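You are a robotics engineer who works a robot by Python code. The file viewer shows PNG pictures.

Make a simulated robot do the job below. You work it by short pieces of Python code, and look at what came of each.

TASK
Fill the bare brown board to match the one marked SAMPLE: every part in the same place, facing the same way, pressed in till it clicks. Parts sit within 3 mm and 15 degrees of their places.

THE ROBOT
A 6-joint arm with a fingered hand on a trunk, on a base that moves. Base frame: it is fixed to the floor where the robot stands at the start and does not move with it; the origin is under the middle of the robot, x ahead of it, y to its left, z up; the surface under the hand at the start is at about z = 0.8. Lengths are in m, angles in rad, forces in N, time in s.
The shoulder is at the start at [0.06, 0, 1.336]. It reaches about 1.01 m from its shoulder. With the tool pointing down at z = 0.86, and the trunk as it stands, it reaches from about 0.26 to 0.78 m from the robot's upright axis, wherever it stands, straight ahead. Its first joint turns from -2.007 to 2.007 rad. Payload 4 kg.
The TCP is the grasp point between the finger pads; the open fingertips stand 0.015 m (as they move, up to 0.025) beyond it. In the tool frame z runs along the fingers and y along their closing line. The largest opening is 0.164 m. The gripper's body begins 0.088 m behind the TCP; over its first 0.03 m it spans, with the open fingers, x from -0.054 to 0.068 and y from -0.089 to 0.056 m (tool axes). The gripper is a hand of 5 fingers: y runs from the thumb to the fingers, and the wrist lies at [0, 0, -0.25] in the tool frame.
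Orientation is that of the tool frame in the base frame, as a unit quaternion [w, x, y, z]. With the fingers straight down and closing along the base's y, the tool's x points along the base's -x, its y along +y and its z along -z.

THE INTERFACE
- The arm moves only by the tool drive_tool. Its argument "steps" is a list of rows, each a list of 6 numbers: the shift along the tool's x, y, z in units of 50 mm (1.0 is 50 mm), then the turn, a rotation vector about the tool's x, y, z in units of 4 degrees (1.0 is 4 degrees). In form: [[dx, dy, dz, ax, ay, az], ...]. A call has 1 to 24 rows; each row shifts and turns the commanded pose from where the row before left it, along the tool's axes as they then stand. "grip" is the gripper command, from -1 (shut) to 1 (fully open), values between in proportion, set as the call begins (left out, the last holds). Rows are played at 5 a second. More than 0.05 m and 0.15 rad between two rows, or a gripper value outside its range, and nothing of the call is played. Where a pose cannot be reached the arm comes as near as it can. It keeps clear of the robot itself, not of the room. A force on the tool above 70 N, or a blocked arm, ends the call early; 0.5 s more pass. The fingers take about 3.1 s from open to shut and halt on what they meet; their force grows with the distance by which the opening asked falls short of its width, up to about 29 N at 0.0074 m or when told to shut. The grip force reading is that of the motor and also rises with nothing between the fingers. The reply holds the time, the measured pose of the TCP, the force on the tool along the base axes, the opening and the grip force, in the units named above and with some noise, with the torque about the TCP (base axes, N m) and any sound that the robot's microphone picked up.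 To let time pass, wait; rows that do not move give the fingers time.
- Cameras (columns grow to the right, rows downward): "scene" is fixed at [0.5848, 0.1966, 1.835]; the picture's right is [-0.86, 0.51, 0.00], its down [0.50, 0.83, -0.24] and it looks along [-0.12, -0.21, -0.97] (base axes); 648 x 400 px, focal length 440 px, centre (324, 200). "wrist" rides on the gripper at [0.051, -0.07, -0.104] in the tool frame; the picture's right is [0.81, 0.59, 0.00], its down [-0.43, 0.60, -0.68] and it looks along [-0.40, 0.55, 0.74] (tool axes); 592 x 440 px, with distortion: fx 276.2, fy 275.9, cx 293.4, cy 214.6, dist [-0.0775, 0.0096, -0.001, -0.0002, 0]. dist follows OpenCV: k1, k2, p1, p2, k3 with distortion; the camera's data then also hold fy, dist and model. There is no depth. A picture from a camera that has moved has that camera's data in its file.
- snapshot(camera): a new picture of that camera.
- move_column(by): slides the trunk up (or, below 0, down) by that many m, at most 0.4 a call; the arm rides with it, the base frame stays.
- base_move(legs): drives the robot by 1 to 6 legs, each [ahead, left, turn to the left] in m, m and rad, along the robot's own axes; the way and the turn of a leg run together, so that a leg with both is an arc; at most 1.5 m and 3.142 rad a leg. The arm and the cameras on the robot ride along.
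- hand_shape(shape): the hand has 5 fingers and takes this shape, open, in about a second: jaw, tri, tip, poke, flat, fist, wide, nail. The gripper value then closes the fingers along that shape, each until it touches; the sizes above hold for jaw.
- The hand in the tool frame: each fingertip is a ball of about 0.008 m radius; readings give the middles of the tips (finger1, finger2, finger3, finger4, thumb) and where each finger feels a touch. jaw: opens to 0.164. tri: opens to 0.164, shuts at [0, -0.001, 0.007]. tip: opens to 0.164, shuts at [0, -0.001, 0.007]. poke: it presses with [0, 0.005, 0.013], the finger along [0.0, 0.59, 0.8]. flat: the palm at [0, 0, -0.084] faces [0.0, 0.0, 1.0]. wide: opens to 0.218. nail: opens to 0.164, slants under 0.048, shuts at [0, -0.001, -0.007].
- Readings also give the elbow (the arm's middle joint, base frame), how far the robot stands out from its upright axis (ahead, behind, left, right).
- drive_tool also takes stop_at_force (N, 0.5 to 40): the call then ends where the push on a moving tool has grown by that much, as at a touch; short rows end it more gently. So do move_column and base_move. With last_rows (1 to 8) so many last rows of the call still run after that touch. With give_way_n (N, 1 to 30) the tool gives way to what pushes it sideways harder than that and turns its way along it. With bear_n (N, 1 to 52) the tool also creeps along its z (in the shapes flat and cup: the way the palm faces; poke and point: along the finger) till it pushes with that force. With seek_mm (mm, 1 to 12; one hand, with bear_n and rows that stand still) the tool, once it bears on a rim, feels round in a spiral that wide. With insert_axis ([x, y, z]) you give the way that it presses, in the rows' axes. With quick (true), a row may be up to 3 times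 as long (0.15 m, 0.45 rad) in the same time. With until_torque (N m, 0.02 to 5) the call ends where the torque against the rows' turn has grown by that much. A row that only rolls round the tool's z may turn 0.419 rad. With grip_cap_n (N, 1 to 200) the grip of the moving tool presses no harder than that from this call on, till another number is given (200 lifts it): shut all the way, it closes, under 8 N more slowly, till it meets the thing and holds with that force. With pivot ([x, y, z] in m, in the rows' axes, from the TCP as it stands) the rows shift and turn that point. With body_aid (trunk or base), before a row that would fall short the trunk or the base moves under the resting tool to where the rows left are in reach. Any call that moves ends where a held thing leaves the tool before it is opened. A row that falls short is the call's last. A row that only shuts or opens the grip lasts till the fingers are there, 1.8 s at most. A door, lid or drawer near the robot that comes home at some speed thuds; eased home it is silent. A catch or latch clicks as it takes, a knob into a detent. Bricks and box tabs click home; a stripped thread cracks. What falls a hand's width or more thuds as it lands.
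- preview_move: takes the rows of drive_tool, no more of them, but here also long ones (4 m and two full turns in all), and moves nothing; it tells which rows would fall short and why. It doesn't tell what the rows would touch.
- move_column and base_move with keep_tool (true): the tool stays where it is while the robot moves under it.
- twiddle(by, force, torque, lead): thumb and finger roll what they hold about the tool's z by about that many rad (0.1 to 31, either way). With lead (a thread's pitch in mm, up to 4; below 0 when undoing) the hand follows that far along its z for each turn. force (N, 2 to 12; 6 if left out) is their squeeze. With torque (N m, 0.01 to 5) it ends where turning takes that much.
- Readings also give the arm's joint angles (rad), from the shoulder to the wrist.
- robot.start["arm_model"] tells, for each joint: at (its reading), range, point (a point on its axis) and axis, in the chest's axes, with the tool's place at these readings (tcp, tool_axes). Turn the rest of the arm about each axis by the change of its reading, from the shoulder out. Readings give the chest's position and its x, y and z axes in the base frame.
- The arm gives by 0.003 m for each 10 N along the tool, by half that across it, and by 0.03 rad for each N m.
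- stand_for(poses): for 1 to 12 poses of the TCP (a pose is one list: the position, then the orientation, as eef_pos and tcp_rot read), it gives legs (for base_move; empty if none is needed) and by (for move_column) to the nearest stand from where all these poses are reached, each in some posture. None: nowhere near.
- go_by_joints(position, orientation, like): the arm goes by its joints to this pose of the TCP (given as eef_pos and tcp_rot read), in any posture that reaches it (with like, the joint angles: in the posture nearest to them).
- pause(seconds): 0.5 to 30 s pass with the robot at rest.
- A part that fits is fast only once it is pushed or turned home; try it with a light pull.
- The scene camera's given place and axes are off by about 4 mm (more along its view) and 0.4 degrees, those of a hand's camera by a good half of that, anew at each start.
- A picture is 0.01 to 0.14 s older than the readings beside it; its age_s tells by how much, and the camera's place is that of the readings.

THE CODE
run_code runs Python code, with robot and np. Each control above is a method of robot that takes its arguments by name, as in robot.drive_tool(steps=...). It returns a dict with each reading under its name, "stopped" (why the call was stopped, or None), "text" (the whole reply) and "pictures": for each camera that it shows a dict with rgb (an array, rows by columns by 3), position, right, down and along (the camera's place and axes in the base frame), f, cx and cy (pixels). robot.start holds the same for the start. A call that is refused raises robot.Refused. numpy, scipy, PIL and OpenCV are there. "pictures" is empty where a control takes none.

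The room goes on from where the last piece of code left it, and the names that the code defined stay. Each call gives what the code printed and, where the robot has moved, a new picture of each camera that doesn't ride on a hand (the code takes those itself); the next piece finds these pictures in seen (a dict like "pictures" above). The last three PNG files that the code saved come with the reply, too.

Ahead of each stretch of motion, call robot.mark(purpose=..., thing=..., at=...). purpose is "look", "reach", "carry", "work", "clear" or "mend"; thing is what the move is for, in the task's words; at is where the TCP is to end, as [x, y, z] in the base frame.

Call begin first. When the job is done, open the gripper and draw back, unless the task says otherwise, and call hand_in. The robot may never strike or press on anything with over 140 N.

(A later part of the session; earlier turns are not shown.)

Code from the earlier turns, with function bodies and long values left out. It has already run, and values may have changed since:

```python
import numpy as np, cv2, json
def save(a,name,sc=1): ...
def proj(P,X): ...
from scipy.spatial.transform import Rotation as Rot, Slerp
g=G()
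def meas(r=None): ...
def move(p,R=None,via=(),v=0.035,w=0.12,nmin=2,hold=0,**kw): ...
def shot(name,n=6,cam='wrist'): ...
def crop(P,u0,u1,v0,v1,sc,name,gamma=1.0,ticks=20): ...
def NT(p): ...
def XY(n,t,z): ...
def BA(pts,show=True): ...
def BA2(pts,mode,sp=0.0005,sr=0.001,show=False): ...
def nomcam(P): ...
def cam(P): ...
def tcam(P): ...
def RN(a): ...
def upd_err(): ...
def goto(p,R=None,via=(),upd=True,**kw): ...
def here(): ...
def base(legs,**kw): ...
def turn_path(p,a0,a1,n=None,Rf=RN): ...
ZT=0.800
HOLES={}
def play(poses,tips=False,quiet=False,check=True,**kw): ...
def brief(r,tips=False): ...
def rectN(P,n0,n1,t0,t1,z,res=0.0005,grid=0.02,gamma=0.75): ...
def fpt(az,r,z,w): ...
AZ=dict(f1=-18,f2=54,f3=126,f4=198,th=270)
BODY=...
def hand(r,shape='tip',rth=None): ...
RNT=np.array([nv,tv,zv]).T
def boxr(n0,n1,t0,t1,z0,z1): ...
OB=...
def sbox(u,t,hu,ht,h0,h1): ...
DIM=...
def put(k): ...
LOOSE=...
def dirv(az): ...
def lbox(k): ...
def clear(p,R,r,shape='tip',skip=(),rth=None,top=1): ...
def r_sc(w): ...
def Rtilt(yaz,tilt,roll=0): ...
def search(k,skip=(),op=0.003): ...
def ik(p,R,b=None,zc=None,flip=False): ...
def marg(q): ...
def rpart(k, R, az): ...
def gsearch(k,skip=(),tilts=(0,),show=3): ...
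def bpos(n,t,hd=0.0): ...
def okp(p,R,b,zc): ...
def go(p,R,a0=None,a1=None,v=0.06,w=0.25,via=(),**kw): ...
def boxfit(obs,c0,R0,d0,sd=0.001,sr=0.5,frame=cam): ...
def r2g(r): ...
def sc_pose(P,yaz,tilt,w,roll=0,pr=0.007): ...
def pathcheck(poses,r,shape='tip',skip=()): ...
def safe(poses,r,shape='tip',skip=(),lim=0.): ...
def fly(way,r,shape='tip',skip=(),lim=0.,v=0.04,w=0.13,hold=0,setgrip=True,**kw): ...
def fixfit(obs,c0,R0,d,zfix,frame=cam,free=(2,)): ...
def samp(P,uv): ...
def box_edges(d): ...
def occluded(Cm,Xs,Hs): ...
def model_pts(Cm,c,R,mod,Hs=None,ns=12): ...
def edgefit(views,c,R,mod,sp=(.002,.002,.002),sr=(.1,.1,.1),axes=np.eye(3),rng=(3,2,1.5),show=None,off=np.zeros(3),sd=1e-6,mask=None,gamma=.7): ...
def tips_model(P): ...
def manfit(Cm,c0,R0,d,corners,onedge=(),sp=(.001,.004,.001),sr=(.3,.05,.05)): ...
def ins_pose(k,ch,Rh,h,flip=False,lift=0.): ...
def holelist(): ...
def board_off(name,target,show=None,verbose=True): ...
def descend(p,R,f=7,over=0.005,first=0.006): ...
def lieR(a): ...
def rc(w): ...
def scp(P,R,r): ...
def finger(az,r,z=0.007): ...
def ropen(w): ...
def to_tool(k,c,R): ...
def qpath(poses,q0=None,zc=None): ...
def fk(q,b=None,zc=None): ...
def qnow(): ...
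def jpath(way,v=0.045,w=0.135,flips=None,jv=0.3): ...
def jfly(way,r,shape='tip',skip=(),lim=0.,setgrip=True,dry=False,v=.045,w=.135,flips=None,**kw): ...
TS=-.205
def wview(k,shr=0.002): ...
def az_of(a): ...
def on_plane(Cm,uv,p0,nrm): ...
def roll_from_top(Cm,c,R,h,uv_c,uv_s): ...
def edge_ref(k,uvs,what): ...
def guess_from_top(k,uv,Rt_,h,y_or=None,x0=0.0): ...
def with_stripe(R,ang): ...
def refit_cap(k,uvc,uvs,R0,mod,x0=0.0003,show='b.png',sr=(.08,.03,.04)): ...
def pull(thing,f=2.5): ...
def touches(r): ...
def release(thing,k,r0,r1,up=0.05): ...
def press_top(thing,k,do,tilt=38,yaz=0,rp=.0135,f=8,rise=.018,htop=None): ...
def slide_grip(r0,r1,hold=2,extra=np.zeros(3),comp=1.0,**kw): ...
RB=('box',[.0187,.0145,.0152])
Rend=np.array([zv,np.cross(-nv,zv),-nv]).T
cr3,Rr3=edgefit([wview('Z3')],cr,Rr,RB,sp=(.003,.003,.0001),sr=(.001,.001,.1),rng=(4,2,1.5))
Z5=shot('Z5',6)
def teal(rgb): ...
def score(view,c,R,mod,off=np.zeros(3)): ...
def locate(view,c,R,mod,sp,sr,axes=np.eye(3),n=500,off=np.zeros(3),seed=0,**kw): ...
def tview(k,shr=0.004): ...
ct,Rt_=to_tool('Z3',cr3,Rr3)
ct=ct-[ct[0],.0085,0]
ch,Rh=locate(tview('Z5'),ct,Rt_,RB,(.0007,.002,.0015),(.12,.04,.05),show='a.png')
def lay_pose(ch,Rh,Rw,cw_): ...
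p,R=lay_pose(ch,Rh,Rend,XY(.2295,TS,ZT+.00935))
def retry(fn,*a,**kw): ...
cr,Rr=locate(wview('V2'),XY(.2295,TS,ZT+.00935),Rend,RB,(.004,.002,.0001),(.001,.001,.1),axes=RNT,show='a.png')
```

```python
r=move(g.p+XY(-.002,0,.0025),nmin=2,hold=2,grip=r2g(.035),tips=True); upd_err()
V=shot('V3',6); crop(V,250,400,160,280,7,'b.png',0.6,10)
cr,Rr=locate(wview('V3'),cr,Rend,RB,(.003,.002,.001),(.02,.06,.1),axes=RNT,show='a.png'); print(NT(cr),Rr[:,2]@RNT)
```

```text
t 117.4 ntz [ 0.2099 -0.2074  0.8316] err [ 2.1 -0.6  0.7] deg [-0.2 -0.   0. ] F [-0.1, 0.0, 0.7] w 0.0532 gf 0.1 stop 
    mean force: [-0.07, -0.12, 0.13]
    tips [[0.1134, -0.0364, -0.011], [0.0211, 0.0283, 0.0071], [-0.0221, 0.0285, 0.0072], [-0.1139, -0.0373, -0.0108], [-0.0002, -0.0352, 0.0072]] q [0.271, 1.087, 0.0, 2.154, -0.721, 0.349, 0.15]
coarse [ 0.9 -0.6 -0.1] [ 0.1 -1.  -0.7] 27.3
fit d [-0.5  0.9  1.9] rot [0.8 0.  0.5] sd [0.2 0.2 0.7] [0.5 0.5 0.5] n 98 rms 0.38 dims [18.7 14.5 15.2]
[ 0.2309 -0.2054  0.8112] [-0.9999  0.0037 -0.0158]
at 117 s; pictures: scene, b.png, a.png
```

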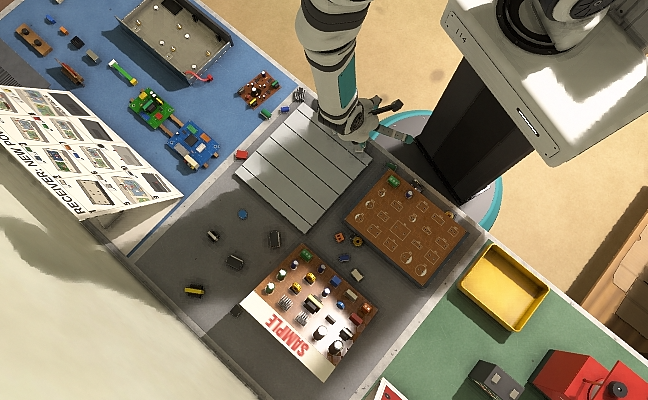

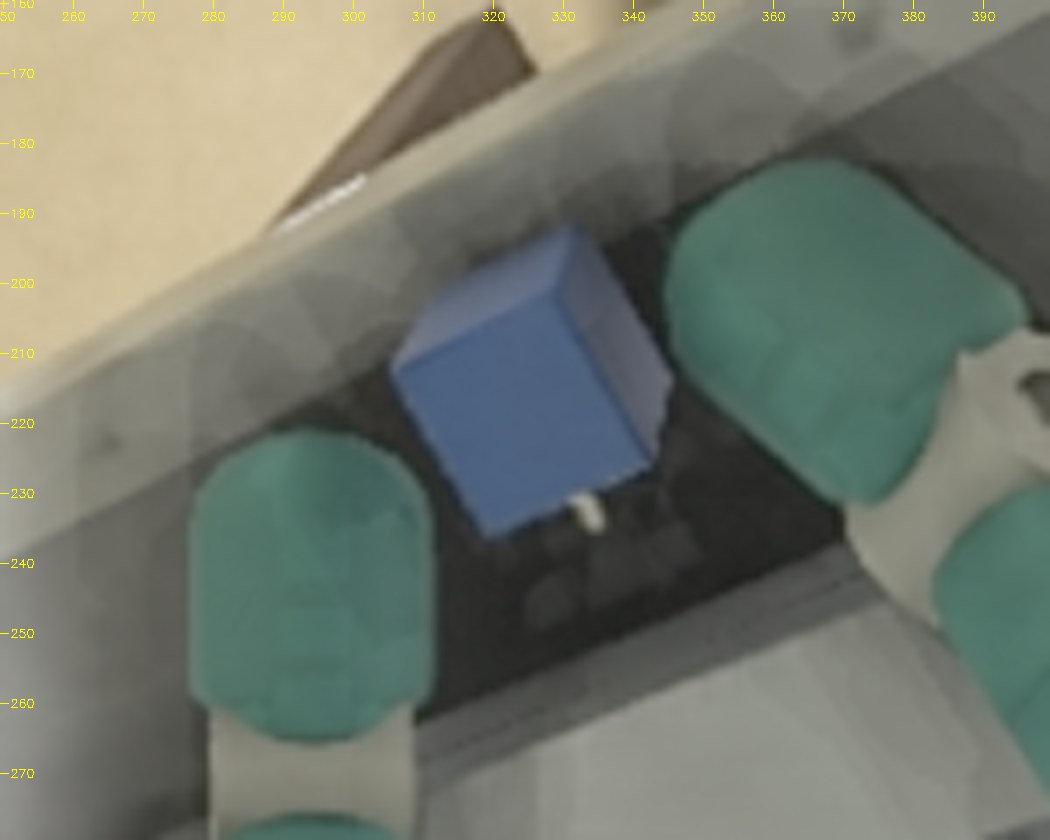

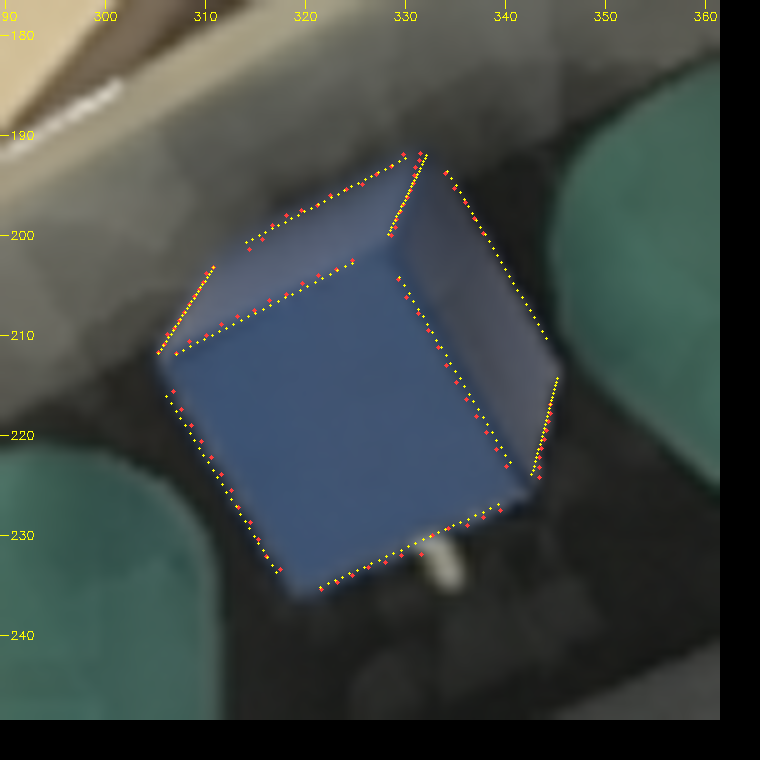

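```python
def finger_c(az,r,z=0.007):
    F=finger(az,r,z); a=np.radians(az); lat=np.array([-np.sin(a),np.cos(a),0]); out=[F[0],np.r_[F[1,:3],.009]]
    for i in range(2,13):
        d=F[min(i+1,12),:3]-F[i-1,:3]; d/=np.linalg.norm(d); nr=np.cross(lat,d); k=.0045 if i==2 else .0057
        out+=[np.r_[F[i,:3]+lat*k*s1+nr*k*s2,.005] for s1 in(-1,1) for s2 in(-1,1)]
    return np.array(out)
NF=46
def hand(r,shape='tip',rth=None):
    if shape=='jaw': F=[finger_c(AZ[k],r) for k in AZ]
    else:
        rs=np.interp(r,[0.008,0.014,0.018],[0.094,0.098,0.119]); zs=np.interp(rs,[0.094,0.105,0.119],[0.005,-0.001,-0.0108])
        F=[finger_c(-18,rs,zs),finger_c(54,r),finger_c(126,r),finger_c(198,rs,zs),finger_c(270,rth or r)]
    return np.vstack(F+[BODY]),sum([[k]*NF for k in AZ],[])+['body']*len(BODY)
TIPI=[0,NF,2*NF,3*NF,4*NF]
def clear(p,R,r,shape='tip',skip=(),rth=None,top=1):
    Hs,nm=hand(r,shape,rth); W=p+Hs[:,:3]@R.T; out=[]
    for k,(c,Rb,h) in OB.items():
        if k in skip or (np.linalg.norm(c-p)-np.linalg.norm(h)>.33): continue
        q=np.abs((W-c)@Rb)-h; d=np.linalg.norm(np.maximum(q,0),axis=1)+np.minimum(q.max(1),0)-Hs[:,3]
        if k in('table','plate','holder'): d[TIPI]+=np.where((q[TIPI,:2]<0).all(1),0.003,0)
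        i=d.argmin(); out.append((float(round(d[i]*1e3,1)),k,nm[i]))
    out.sort(); return out[0] if top==1 else out[:top]
def retilt(thing,c,Rp,mod,htop,zp,ro,tilt=-45,t0=None):
    az=az_of(-Rp[:,2]); Pk=np.r_[(c+Rp[:,2]*(mod[1][2]/2-htop))[:2],zp]; R=Rtilt(az,tilt); p=scp(Pk,R,ro)
    robot.mark(purpose='reach',thing=thing,at=list(p))
    t0=np.degrees(np.arcsin(-g.R[2,1])); P0=here()+g.R@[0,.809*ro,.007]
    way=[(scp(P0+(Pk-P0)*min(1,s*1.5)+[0,0,.004*np.sin(np.pi*s)+.001],Rtilt(az,t0+(tilt-t0)*s),ro),Rtilt(az,t0+(tilt-t0)*s)) for s in(.25,.5,.75,1)]
    print(qpath([(a-g.e,b) for a,b in way]).round(2))
    return way,Pk,R
cr[2]=ZT+.00935
way,Pk,R=retilt('blue relay',cr,Rr,RB,.004,.8115,.035)
ps=jfly(way,.035,dry=True,lim=-9,w=.12)
```

```text
[[ 0.44  1.06  0.    2.33  0.52 -0.17 -1.25]
 [ 0.69  1.13  0.    2.41 -0.31 -0.52 -0.72]
 [ 1.02  1.28  0.    2.38 -0.7  -0.77 -0.76]
 [ 1.34  1.45  0.    2.23 -1.15 -0.88 -0.73]]
clearance -2.7 ('plate', 'f3') 2 / 15
every row is in reach
fingertips at the last pose, as now bent (base frame): [[0.189, -0.036, 0.777], [0.272, -0.105, 0.811], [0.286, -0.146, 0.812], [0.257, -0.251, 0.778], [0.236, -0.139, 0.766]] 15
at 117 s; pictures: scene
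```

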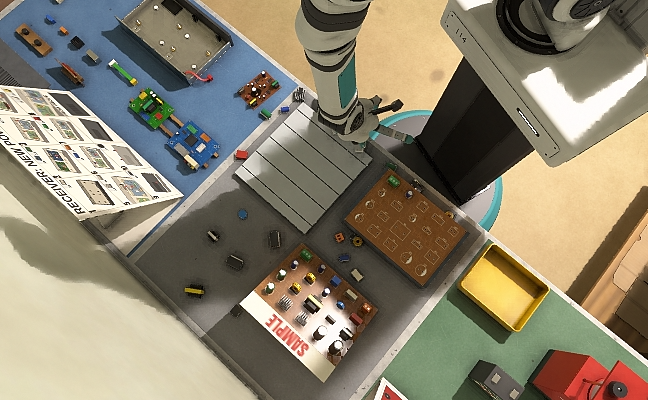

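```python
def solve_arm(q,P,pp):
    q=q.copy()
    for i in range(12):
        p,R=fk(q); e=P-(p+R@pp)
        if np.linalg.norm(e)<2e-6: break
        Jm=np.zeros((3,3))
        for j,k in enumerate((0,1,3)):
            q2=q.copy(); q2[k]+=1e-5; p2,R2=fk(q2); Jm[:,j]=(p2+R2@pp-p-R@pp)/1e-5
        q[[0,1,3]]+=np.clip(np.linalg.solve(Jm,e),-.2,.2)
    return q
def jpath(way,v=0.045,w=0.135,flips=None,jv=0.3):
    pp=np.array([0,.02,.007])
    qs=[qnow()]+[ik(np.array(p),R,flip=bool(flips and flips[i])) for i,(p,R) in enumerate(way)]
    for i,q in enumerate(qs):
        if q is None or marg(q)<0.0: raise RuntimeError('joint limit at way point %d: %s'%(i,q))
    Ps=[here()+g.R@pp]+[np.array(p)+R@pp for p,R in way]; Y=[np.r_[q,P] for q,P in zip(qs,Ps)]
    Qs=np.vstack([np.linspace(a,b,24,endpoint=False) for a,b in zip(Y[:-1],Y[1:])]+[Y[-1][None]])
    if len(qs)>2:
        from scipy.ndimage import gaussian_filter1d
        pad=np.vstack([2*Qs[0]-Qs[12:0:-1],Qs,2*Qs[-1]-Qs[-2:-14:-1]]); Qs=gaussian_filter1d(pad,2,axis=0)[12:-12]
    Qs=np.array([solve_arm(y[:7],y[7:],pp) for y in Qs]); F=[fk(q) for q in Qs]
    c=np.r_[0,np.cumsum([max(np.linalg.norm(b[0]-a[0])/v,Rot.from_matrix(a[1].T@b[1]).magnitude()/w,np.abs(qb-qa).max()/jv,1e-7) for a,b,qa,qb in zip(F[:-1],F[1:],Qs[:-1],Qs[1:])])]
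    n=max(2,int(np.ceil(c[-1]+1.6))); sp=np.ones(n)
    if n>=5: sp[0]=.45;sp[1]=.85;sp[-2]=.75;sp[-1]=.35
    s=np.cumsum(sp)/sp.sum()*c[-1]; Qr=np.stack([np.interp(s,c,Qs[:,k]) for k in range(7)],1); g.Qr=Qr
    ps=[(fk(q)[0]-g.e,fk(q)[1]) for q in Qr]; ps[-1]=(np.array(way[-1][0])-g.e,way[-1][1]); return ps
OB['lrelay']=(cr,Rr,np.array(RB[1])/2)
ps=jfly(way,.035,dry=True,lim=-9,w=.12)
print([clear(p+g.e,R,.035) for p,R in ps])
```

```text
clearance 0.4 ('lrelay', 'f2') 3 / 16
every row is in reach
fingertips at the last pose, as now bent (base frame): [[0.189, -0.036, 0.777], [0.272, -0.105, 0.811], [0.286, -0.146, 0.812], [0.257, -0.251, 0.778], [0.236, -0.139, 0.766]] 16
[(1.5, 'lrelay', 'f2'), (1.1, 'lrelay', 'f2'), (0.6, 'lrelay', 'f2'), (0.4, 'lrelay', 'f2'), (1.0, 'lrelay', 'f2'), (1.9, 'lrelay', 'f2'), (2.8, 'lrelay', 'f2'), (3.2, 'lrelay', 'f3'), (3.2, 'lrelay', 'f2'), (3.1, 'lrelay', 'f2'), (3.3, 'lrelay', 'f3'), (3.2, 'lrelay', 'f3'), (3.3, 'lrelay', 'f3'), (3.3, 'lrelay', 'f2'), (3.3, 'lrelay', 'f3'), (3.3, 'lrelay', 'f3')]
at 117 s; pictures: scene
```

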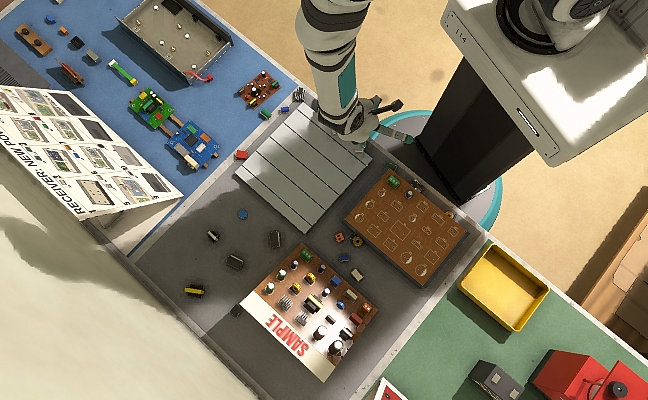

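```python
ro=.037
way,Pk,R=retilt('blue relay',cr,Rr,RB,.004,.8115,ro)
r=jfly(way,ro,lim=-1,w=.12,tips=True)
X1=shot('X1',6); cr2,Rr2=locate(wview('X1'),cr,Rr,RB,(.0007,.002,.002),(.01,.01,.05),axes=RNT,show='a.png'); print(NT(cr2),Rr2[:,2]@RNT)
```

```text
[[ 0.44  1.06  0.    2.33  0.51 -0.18 -1.25]
 [ 0.7   1.13  0.    2.41 -0.31 -0.52 -0.73]
 [ 1.03  1.28  0.    2.38 -0.71 -0.77 -0.76]
 [ 1.35  1.45  0.    2.23 -1.15 -0.88 -0.73]]
clearance 1.3 ('lrelay', 'f2') 3 / 16
t 121.9 ntz [ 0.2018 -0.2041  0.7945] err [ 0.2  1.3 -1.8] deg [ 0.1 -0.2 -0.1] F [-0.3, -0.4, -0.1] w 0.0559 gf 0.0 stop 
    tips [[0.1134, -0.0364, -0.011], [0.0222, 0.03, 0.0063], [-0.0221, 0.03, 0.0073], [-0.1139, -0.0373, -0.0108], [-0.0002, -0.0368, 0.007]] q [1.339, 1.461, 0.0, 2.234, -1.14, -0.894, -0.74]
coarse [ 0.  -0.2 -0.7] [-0.2  0.1 -0.7] 25.3
fit d [-0.3  0.   0.7] rot [-0.5  0.1 -1.5] sd [0.7 0.2 0.1] [0.6 0.5 0.5] n 50 rms 0.32 dims [18.7 14.5 15.2]
[ 0.2306 -0.2056  0.8093] [-0.9991  0.0417 -0.0113]
at 122 s; pictures: scene, a.png
```

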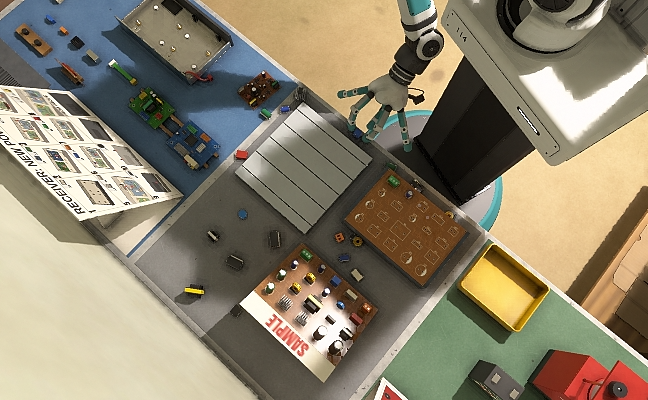

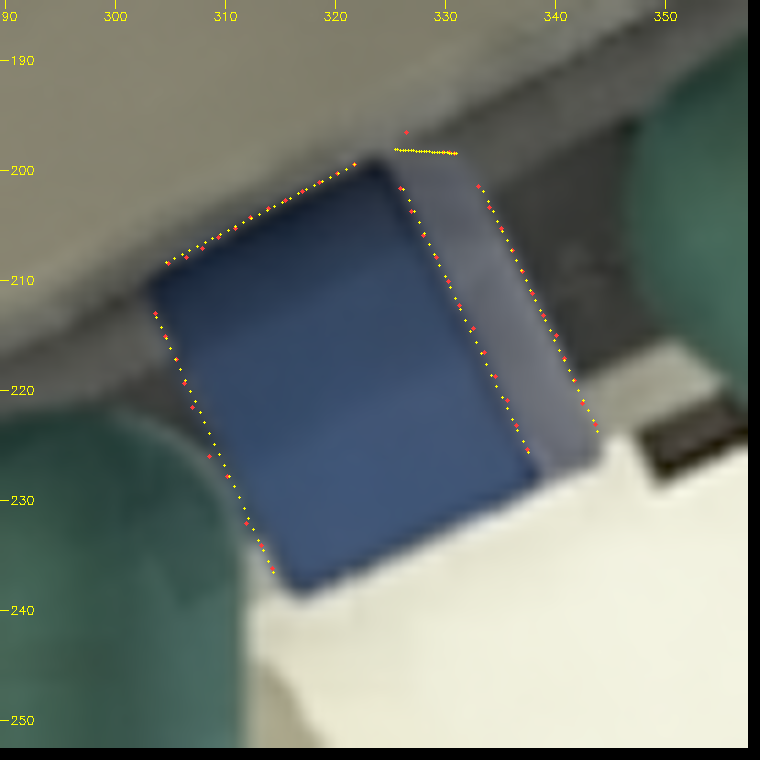

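```python
def pinch_pt(r): return here()+g.R@[0,.809*r,.007]
OB.pop('lrelay')
Pk=cr2+Rr2[:,2]*(.0076-.0042)+[0,0,.0018]; ex=Pk-pinch_pt(ro); print(NT(ex)*1e3)
r=slide_grip(ro,.0238,extra=ex,tips=True); upd_err()
X2=shot('X2',4); a=crop(X2,260,380,150,250,6,None,0.7,10)
robot.mark(purpose='carry',thing='blue relay',at=list(XY(*HOLES['K18'][:2],.87)))
r=retry(goto,here()+XY(-.003,0,.03),v=.01,tips=True)
X3=shot('X3',4); b=crop(X3,260,380,150,250,6,None,0.7,10); save(np.hstack([a,b]),'a.png')
```

```text
[-0.6674 -1.1686  0.3851]
t 123.4 ntz [ 0.2078 -0.2056  0.8031] err [-0.7 -0.5  0.7] deg [ 0.1 -0.2 -0.1] F [-0.4, -0.4, 0.8] w 0.0323 gf 0.0 stop 
    mean force: [0.29, -0.16, 0.36]
    touch: [-, [0.0082, 0.0192, 0.0058], [-0.0067, 0.0188, 0.0069], -, -]
    tips [[0.1134, -0.0364, -0.011], [0.0153, 0.0195, 0.0057], [-0.0136, 0.0189, 0.0063], [-0.1119, -0.0358, -0.0104], [0.0005, -0.0224, 0.0062]] q [1.299, 1.436, 0.0, 2.257, -1.114, -0.913, -0.724]
t 124.9 ntz [ 0.2051 -0.2064  0.8324] err [ 0.6 -0.7 -0.7] deg [ 0.1 -0.2 -0.1] F [0.4, -0.2, -0.4] w 0.0304 gf 0.1 stop 
    touch: [-, [0.007, 0.0198, 0.0075], [-0.0081, 0.0199, 0.0075], -, -]
    tips [[0.1134, -0.0364, -0.011], [0.0139, 0.0186, 0.0073], [-0.0148, 0.0193, 0.0076], [-0.1133, -0.0357, -0.0106], [0.0001, -0.0235, 0.007]] q [1.314, 1.349, 0.0, 2.337, -1.129, -0.901, -0.723]
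at 125 s; pictures: scene, a.png
```

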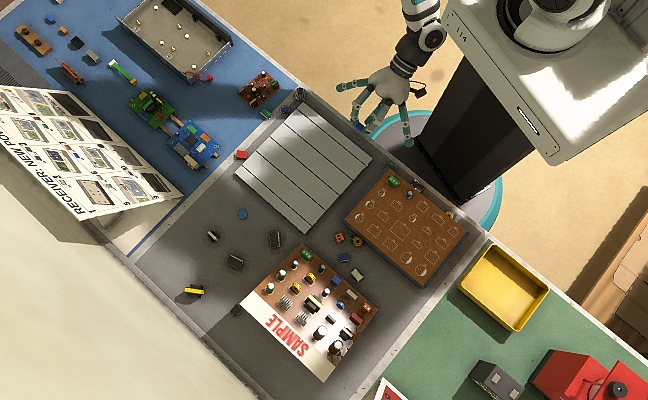

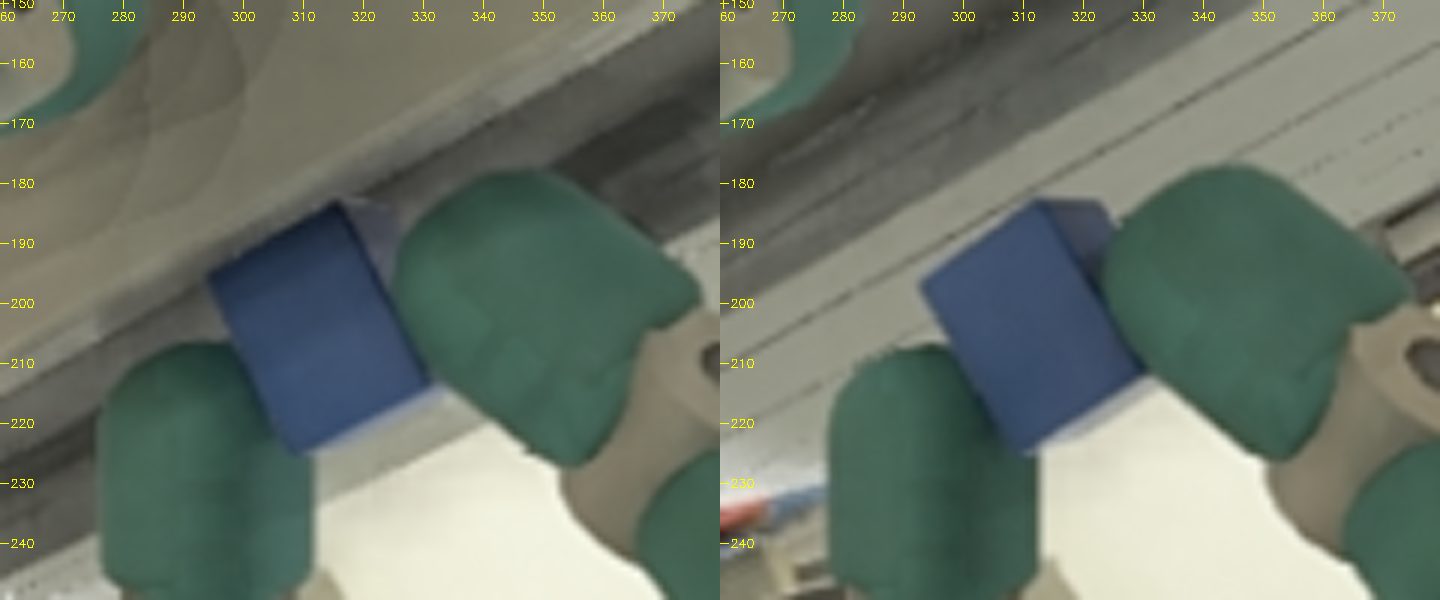

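```python
import inspect
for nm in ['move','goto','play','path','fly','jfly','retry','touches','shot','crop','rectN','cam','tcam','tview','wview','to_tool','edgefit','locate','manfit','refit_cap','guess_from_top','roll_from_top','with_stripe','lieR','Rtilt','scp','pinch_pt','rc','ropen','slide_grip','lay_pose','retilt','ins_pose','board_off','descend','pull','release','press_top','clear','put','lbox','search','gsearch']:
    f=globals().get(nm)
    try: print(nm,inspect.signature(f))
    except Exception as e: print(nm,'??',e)
print(HOLES); print(DIM); print(LOOSE)
print(NT(g.p), g.R.round(3), g.e)
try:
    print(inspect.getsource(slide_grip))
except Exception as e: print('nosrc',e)
```

```text
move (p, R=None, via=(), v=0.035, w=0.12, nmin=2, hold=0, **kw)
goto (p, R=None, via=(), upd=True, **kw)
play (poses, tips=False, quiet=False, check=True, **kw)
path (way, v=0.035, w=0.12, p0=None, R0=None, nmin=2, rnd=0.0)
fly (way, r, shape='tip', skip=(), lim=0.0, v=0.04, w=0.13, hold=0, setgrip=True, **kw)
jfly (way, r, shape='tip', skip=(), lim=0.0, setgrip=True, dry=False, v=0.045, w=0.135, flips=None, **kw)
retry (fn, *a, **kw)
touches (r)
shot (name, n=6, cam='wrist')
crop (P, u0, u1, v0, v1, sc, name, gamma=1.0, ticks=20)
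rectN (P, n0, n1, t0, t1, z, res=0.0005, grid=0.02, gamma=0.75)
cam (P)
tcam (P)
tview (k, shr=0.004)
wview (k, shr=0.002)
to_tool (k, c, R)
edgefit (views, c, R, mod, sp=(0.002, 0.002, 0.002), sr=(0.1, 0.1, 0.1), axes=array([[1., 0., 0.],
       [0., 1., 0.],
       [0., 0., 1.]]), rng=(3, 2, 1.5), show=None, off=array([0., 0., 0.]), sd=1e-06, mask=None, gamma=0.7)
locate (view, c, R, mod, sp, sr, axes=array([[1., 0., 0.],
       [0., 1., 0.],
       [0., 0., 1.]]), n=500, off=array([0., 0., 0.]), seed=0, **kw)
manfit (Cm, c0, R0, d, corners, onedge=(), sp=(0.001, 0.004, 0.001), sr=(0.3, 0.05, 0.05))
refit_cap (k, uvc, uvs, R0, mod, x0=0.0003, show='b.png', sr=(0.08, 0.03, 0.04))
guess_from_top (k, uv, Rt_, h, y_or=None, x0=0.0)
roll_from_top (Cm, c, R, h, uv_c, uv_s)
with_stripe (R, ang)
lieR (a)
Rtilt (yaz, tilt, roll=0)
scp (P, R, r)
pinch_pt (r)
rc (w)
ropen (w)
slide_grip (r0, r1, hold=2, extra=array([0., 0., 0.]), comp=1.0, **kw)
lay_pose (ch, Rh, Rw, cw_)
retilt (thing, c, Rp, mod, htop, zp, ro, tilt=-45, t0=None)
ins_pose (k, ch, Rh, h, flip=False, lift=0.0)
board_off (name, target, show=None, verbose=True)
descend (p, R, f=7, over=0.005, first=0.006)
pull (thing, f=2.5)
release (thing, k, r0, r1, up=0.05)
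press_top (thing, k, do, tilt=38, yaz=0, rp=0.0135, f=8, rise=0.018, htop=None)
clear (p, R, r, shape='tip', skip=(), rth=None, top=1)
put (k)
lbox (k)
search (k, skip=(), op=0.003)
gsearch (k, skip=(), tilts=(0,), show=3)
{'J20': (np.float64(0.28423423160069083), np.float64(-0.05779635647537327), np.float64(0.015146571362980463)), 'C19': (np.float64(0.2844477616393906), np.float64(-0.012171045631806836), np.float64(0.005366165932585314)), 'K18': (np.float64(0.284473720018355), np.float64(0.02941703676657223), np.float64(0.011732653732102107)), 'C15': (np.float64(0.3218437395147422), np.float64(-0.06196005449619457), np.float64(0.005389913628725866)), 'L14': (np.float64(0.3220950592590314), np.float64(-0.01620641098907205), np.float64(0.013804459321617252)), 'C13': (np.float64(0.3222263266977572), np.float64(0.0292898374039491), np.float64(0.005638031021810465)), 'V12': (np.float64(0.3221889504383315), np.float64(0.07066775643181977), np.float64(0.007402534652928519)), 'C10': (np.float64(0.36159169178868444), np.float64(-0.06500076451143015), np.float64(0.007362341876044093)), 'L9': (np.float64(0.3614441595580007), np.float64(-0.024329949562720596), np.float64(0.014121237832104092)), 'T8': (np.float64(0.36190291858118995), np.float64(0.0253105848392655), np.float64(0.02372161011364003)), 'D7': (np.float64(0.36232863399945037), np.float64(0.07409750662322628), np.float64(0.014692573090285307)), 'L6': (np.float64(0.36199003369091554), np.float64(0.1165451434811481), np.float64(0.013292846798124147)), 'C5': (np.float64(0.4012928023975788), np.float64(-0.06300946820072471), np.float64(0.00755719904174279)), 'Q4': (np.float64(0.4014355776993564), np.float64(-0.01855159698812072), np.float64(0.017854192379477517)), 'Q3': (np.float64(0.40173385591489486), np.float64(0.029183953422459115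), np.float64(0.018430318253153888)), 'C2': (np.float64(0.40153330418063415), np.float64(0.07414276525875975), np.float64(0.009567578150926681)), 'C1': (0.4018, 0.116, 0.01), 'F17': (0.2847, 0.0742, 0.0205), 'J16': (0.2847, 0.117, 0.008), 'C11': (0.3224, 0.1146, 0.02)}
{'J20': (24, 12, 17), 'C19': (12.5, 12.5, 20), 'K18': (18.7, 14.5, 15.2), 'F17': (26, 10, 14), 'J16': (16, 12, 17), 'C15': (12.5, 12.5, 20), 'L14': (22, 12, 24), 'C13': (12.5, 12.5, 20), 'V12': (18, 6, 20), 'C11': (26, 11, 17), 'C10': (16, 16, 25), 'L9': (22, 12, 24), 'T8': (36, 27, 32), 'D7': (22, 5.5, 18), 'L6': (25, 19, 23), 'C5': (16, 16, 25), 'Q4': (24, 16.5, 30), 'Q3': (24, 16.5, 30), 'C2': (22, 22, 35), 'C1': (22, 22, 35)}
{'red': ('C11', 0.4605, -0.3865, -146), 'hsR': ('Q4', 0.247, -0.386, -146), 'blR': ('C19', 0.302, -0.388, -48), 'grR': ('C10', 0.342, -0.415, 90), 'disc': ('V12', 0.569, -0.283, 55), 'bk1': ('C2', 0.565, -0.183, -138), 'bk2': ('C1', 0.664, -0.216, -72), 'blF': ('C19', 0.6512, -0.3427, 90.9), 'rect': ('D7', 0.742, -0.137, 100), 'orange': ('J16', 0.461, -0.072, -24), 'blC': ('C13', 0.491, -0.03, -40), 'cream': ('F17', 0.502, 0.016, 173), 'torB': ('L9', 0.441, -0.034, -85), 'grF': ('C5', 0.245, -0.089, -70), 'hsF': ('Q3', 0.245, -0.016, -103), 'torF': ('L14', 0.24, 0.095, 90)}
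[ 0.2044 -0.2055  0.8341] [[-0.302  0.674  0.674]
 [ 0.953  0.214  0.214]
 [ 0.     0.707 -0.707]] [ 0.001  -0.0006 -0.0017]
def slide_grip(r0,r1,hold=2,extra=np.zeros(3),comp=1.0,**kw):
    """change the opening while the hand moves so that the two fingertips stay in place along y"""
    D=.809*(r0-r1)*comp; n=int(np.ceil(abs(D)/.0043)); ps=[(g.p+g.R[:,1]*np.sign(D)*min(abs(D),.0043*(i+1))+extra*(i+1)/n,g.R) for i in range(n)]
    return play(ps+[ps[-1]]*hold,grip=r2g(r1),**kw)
at 125 s; pictures: none, as the robot has not moved
```

```python
P=shot('X4',6)
save(np.hstack([crop(g.pics['X2'],250,390,150,270,5,None,.7,10),crop(P,250,390,150,270,5,None,.7,10)]),'a.png')
save(np.clip(P['avg'],0,255).astype(np.uint8),'b.png')
print(g.last['text'])
```

```text
t: 124.9
eef_pos: [0.2584, -0.1338, 0.8324]
tcp_rot: [0.227, 0.546, 0.745, 0.31]
wrist_force: [0.4, -0.2, -0.4]
moment: [0.02, -0.02, -0.03]
width: 0.0304
grasp_force: 0.1
shape: tip
fingertips: [[0.1134, -0.0364, -0.011], [0.0139, 0.0186, 0.0073], [-0.0148, 0.0193, 0.0076], [-0.1133, -0.0357, -0.0106], [0.0001, -0.0235, 0.007]]
touch: [-, [0.007, 0.0198, 0.0075], [-0.0081, 0.0199, 0.0075], -, -]
joint angles: [1.314, 1.349, 0.0, 2.337, -1.129, -0.901, -0.723]
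elbow: [0.1352, -0.3555, 1.3737]
joints allow a turn about the tool's z of: [3.665, -2.269]
trunk travel left (down, up): [-0.864, 0.126]
robot x, y, heading: [-0.013, -0.0121, 0.0]
stands out: [0.311, 0.326, 0.308, 0.423]
chest position: [-0.0164, -0.0162, 1.335]
chest axes: [[1.0, -0.0001, -0.0002], [0.0001, 1.0, 0.0007], [0.0002, -0.0007, 1.0]]
at 125 s; pictures: a.png, b.png
```

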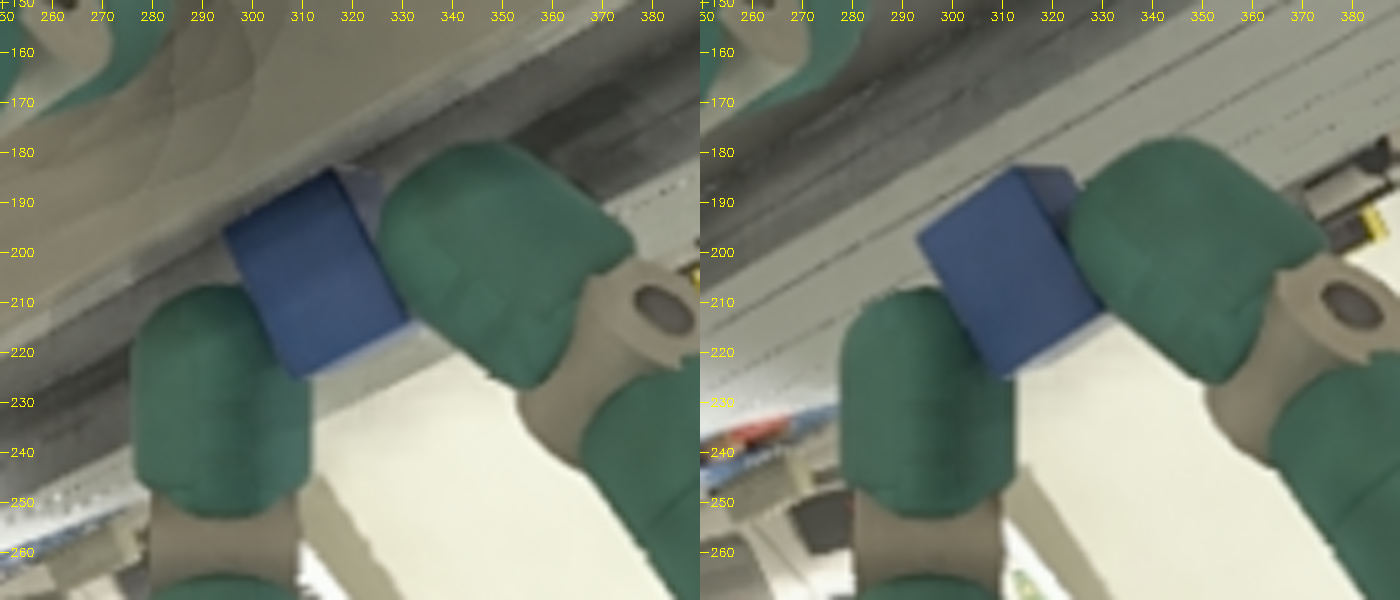

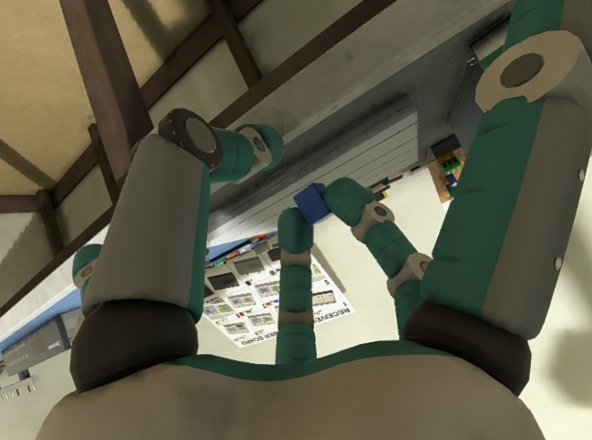

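```python
robot.mark(purpose='carry',thing='blue relay',at=list(here()))
r=retry(move,g.p,nmin=1,hold=2,grip=r2g(0.0205))
P=shot('X5',6)
ch0,Rh0=to_tool('X2',cr2,Rr2); print(ch0,Rh0.round(2))
ch,Rh=locate(tview('X5'),ch0+[0,-.002,0],Rh0,RB,(.001,.003,.002),(.15,.1,.1),show='b.png')
print(ch,Rh.round(3))
save(crop(P,250,390,150,270,5,None,.7,10),'a.png')
```

```text
t 126.8 ntz [ 0.2052 -0.2066  0.8323] err [ 0.1 -0.2 -0.1] deg [ 0.1 -0.2 -0.1] F [0.4, 1.5, -0.8] w 0.0252 gf 0.1 stop 
    mean force: [0.02, -0.25, -0.03]
    touch: [-, [0.0079, 0.0206, 0.0075], [-0.0067, 0.0193, 0.0084], -, -]
[0.0001 0.0205 0.0118] [[-0.    1.    0.04]
 [ 0.7   0.03 -0.71]
 [-0.71  0.02 -0.7 ]]
coarse [0.4 0.3 1.1] [-1.3 -2.5 -0.2] 26.7
fit d [-0.8  1.3  0.9] rot [ 0.9  1.4 -0.9] sd [0.4 0.6 1. ] [1.3 0.8 1.2] n 49 rms 0.42 dims [18.7 14.5 15.2]
[-0.0003  0.02    0.0139] [[ 0.024  0.999  0.036]
 [ 0.698  0.009 -0.717]
 [-0.716  0.043 -0.697]]
at 127 s; pictures: scene, b.png, a.png
```

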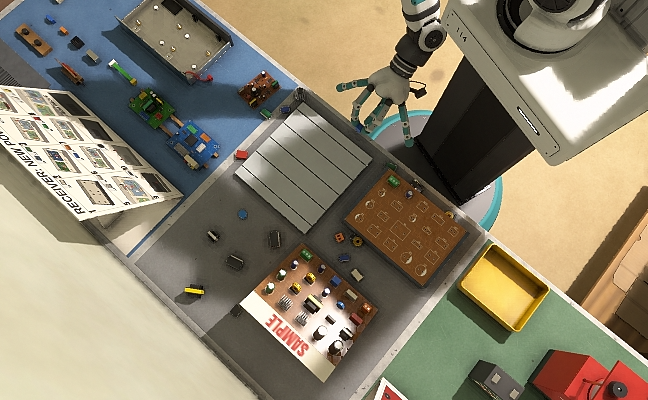

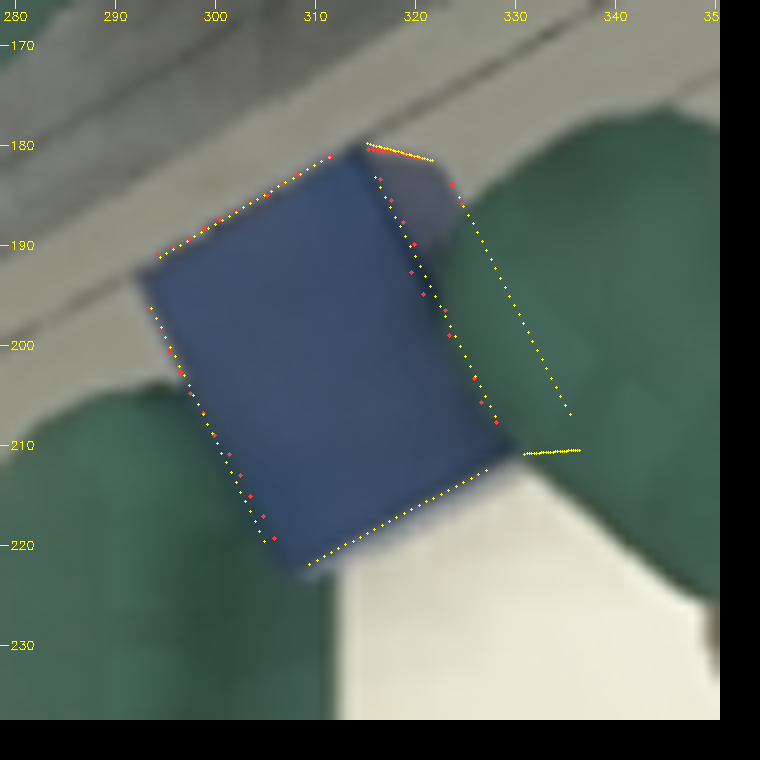

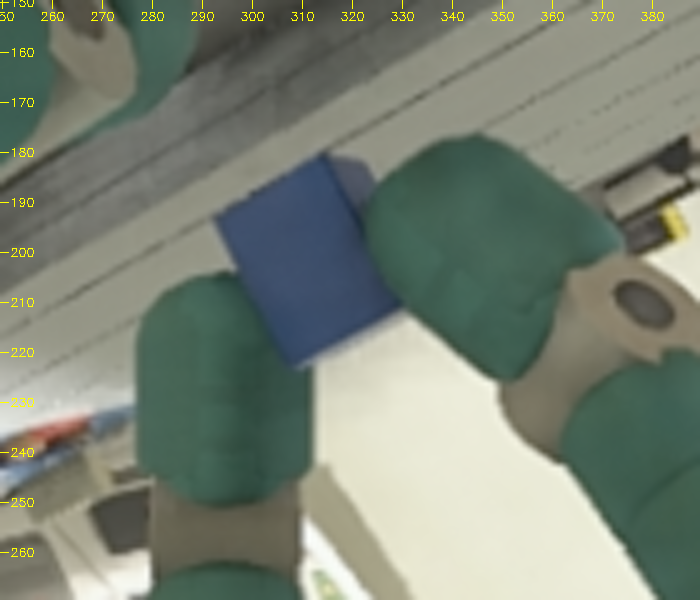

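```python
p,R=ins_pose('K18',ch,Rh,.0152,flip=False)
print(NT(p),R.round(2),az_of(R[:,1]),np.degrees(np.arcsin(-R[2,1])))
print(clear(p,R,.0205,top=4),clear(p,R,ropen(.0145)+.003,top=4))
print(ik(p,R),marg(ik(p,R)))
way=[(XY(.255,-.11,.925),Rtilt(30,5)),(p+[0,0,.04],R),(p+[0,0,.012],R)]
print(qpath([(a-g.e,b) for a,b in way]).round(2))
ps=jfly(way,.0205,dry=True)
print(np.array([NT(a+b@ch) for a,b in ps]).round(3))
```

```text
[0.285  0.0254 0.8766] [[-0.96 -0.22  0.18]
 [-0.28  0.66 -0.69]
 [ 0.04 -0.72 -0.7 ]] 90.74252961572097 45.76844301557834
[(6.5, 'holder', 'f3'), (14.5, 'bC19', 'th'), (47.3, 'bJ20', 'th'), (48.0, 'ltorF', 'f2')] [(-3.0, 'holder', 'f3'), (23.8, 'bC19', 'th'), (38.3, 'ltorF', 'f2'), (42.0, 'table', 'f3')]
[-1.0421  1.1129  0.      2.1008 -0.8329  0.7502  0.0238] 0.46487301109905044
[[-0.    0.7   0.    2.57  0.77 -0.09 -1.59]
 [-1.04  0.99  0.    2.18  2.34 -0.78 -3.16]
 [-1.04  1.08  0.    2.13  2.32 -0.76 -3.13]]
Traceback (most recent call last):
  File "code86", line 7, in <module>
    ps=jfly(way,.0205,dry=True)
  File "code55", line 24, in jfly
    ps=jpath(way,v,w,flips); safe(ps,r,shape,skip,lim)
  File "code78", line 16, in jpath
    if q is None or marg(q)<0.0: raise RuntimeError('joint limit at way point %d: %s'%(i,q))
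                                 ^^^^^^^^^^^^^^^^^^^^^^^^^^^^^^^^^^^^^^^^^^^^^^^^^^^^^^^^^^^
RuntimeError: joint limit at way point 1: [-0.0043  0.7015  0.      2.5662  0.7654 -0.093  -1.5912]
at 127 s; pictures: none, as the robot has not moved
```

```python
for via in [(XY(.255,-.11,.915),Rtilt(10,12)),(XY(.26,-.09,.905),Rtilt(30,15)),(XY(.27,-.09,.905),Rtilt(40,15))]:
    way=[via,(p+[0,0,.03],R),(p+[0,0,.012],R)]
    try:
        print([ik(a,b).round(2) for a,b in way])
        ps=jfly(way,.0205,dry=True)
        print(np.array([NT(a+b@ch) for a,b in ps]).round(3)[::2]); print(g.Qr.round(2)[::3])
    except Exception as e: print(e)
```

```text
[array([-0.03,  0.76,  0.  ,  2.47, -0.7 ,  0.14,  0.25]), array([-1.04,  1.02,  0.  ,  2.16, -0.81,  0.77, -0.01]), array([-1.04,  1.08,  0.  ,  2.13, -0.82,  0.76,  0.01])]
clearance 15.2 ('table', 'th') 0 / 21
every row is in reach
fingertips at the last pose, as now bent (base frame): [[0.161, 0.063, 0.926], [0.247, 0.114, 0.871], [0.274, 0.123, 0.87], [0.377, 0.127, 0.919], [0.269, 0.094, 0.898]] 21
[[ 0.23  -0.201  0.841]
 [ 0.238 -0.182  0.852]
 [ 0.248 -0.159  0.865]
 [ 0.258 -0.134  0.881]
 [ 0.27  -0.105  0.896]
 [ 0.273 -0.078  0.896]
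 [ 0.275 -0.054  0.893]
 [ 0.277 -0.03   0.89 ]
 [ 0.28  -0.006  0.888]
 [ 0.283  0.02   0.885]
 [ 0.284  0.03   0.866]]
[[ 1.27  1.3   0.    2.35 -1.12 -0.84 -0.67]
 [ 0.86  1.05  0.    2.46 -0.99 -0.54 -0.38]
 [ 0.33  0.83  0.    2.5  -0.83 -0.15 -0.02]
 [-0.15  0.77  0.    2.44 -0.71  0.21  0.22]
 [-0.42  0.83  0.    2.37 -0.74  0.38  0.15]
 [-0.7   0.9   0.    2.29 -0.77  0.55  0.08]
 [-0.97  1.    0.    2.19 -0.8   0.72  0.01]]
[array([-0.19,  0.8 ,  0.  ,  2.44, -0.97,  0.19,  0.34]), array([-1.04,  1.02,  0.  ,  2.16, -0.81,  0.77, -0.01]), array([-1.04,  1.08,  0.  ,  2.13, -0.82,  0.76,  0.01])]
clearance 14.5 ('table', 'th') 0 / 21
every row is in reach
fingertips at the last pose, as now bent (base frame): [[0.161, 0.063, 0.926], [0.247, 0.114, 0.87], [0.274, 0.123, 0.87], [0.377, 0.127, 0.919], [0.268, 0.094, 0.898]] 21
[[ 0.23  -0.201  0.84 ]
 [ 0.238 -0.178  0.848]
 [ 0.246 -0.154  0.857]
 [ 0.254 -0.13   0.867]
 [ 0.264 -0.105  0.878]
 [ 0.272 -0.08   0.886]
 [ 0.275 -0.057  0.887]
 [ 0.277 -0.034  0.886]
 [ 0.28  -0.009  0.885]
 [ 0.283  0.019  0.885]
 [ 0.284  0.03   0.866]]
[[ 1.27  1.31  0.    2.35 -1.14 -0.84 -0.67]
 [ 0.91  1.09  0.    2.43 -1.09 -0.56 -0.4 ]
 [ 0.46  0.91  0.    2.47 -1.04 -0.25 -0.09]
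 [-0.04  0.81  0.    2.46 -0.98  0.08  0.23]
 [-0.41  0.83  0.    2.4  -0.93  0.32  0.26]
 [-0.69  0.9   0.    2.32 -0.88  0.5   0.15]
 [-0.97  0.99  0.    2.2  -0.83  0.71  0.03]]
[array([-0.23,  0.8 ,  0.  ,  2.44, -1.12,  0.2 ,  0.34]), array([-1.04,  1.02,  0.  ,  2.16, -0.81,  0.77, -0.01]), array([-1.04,  1.08,  0.  ,  2.13, -0.82,  0.76,  0.01])]
clearance 14.2 ('table', 'th') 0 / 20
every row is in reach
fingertips at the last pose, as now bent (base frame): [[0.161, 0.063, 0.926], [0.247, 0.114, 0.87], [0.274, 0.123, 0.87], [0.377, 0.127, 0.919], [0.269, 0.094, 0.898]] 20
[[ 0.231 -0.2    0.84 ]
 [ 0.24  -0.178  0.848]
 [ 0.249 -0.154  0.857]
 [ 0.259 -0.13   0.867]
 [ 0.269 -0.106  0.876]
 [ 0.279 -0.082  0.886]
 [ 0.282 -0.057  0.887]
 [ 0.282 -0.03   0.886]
 [ 0.283 -0.001  0.885]
 [ 0.284  0.03   0.882]]
[[ 1.27  1.31  0.    2.35 -1.14 -0.84 -0.67]
 [ 0.91  1.09  0.    2.41 -1.13 -0.56 -0.39]
 [ 0.46  0.92  0.    2.45 -1.13 -0.25 -0.1 ]
 [-0.02  0.82  0.    2.45 -1.12  0.07  0.21]
 [-0.42  0.83  0.    2.4  -1.05  0.32  0.27]
 [-0.75  0.91  0.    2.31 -0.94  0.53  0.14]
 [-1.04  1.03  0.    2.16 -0.81  0.77 -0.  ]]
at 127 s; pictures: scene
```

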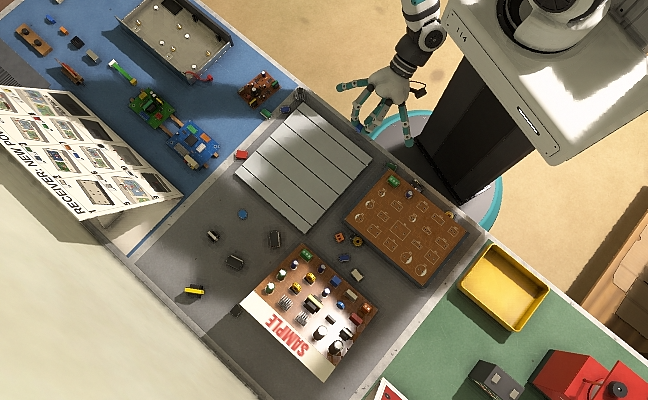

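```python
robot.mark(purpose='carry',thing='blue relay',at=list(p))
way=[(XY(.255,-.11,.917),Rtilt(10,12)),(p+[0,0,.034],R),(p+[0,0,.012],R)]
r=jfly(way,.0205,setgrip=False)
P=shot('K1',6)
do=board_off('K1','K18')
ch2,Rh2=edgefit([tview('K1')],ch,Rh,RB,sp=(.0006,.001,.001),sr=(.05,.03,.03),rng=(2,1.5),show='b.png')
print(ch2,Rh2.round(3))
save(crop(P,230,410,130,290,5,None,.7,10),'a.png')
```

```text
clearance 15.1 ('table', 'th') 0 / 22
t 133.0 ntz [0.2845 0.0262 0.8885] err [-0.7  0.6 -0.1] deg [-0.  -0.4 -0. ] F [-0.3, 0.6, -0.2] w 0.0248 gf 0.1 stop 
    touch: [-, [0.0074, 0.016, 0.0072], [-0.0081, 0.0152, 0.0071], -, -]
board offset mm [1.46 1.3 ] [('F17', -1, [1.2, 1.4]), ('T8', 1, [2.0, 1.3]), ('C11', -1, [1.4, 1.3]), ('D7', -1, [1.5, 1.2]), ('D7', 1, [1.4, 1.5]), ('C15', -1, [2.0, 0.7])]
fit d [ 0.1 -0.8  1. ] rot [ 3.1  0.  -1.5] sd [0.4 0.6 1. ] [2.1 1.5 1.9] n 23 rms 0.52 dims [18.7 14.5 15.2]
[-0.0002  0.0192  0.0149] [[ 0.043  0.999  0.017]
 [ 0.735 -0.02  -0.678]
 [-0.677  0.042 -0.735]]
at 133 s; pictures: scene, b.png, a.png
```

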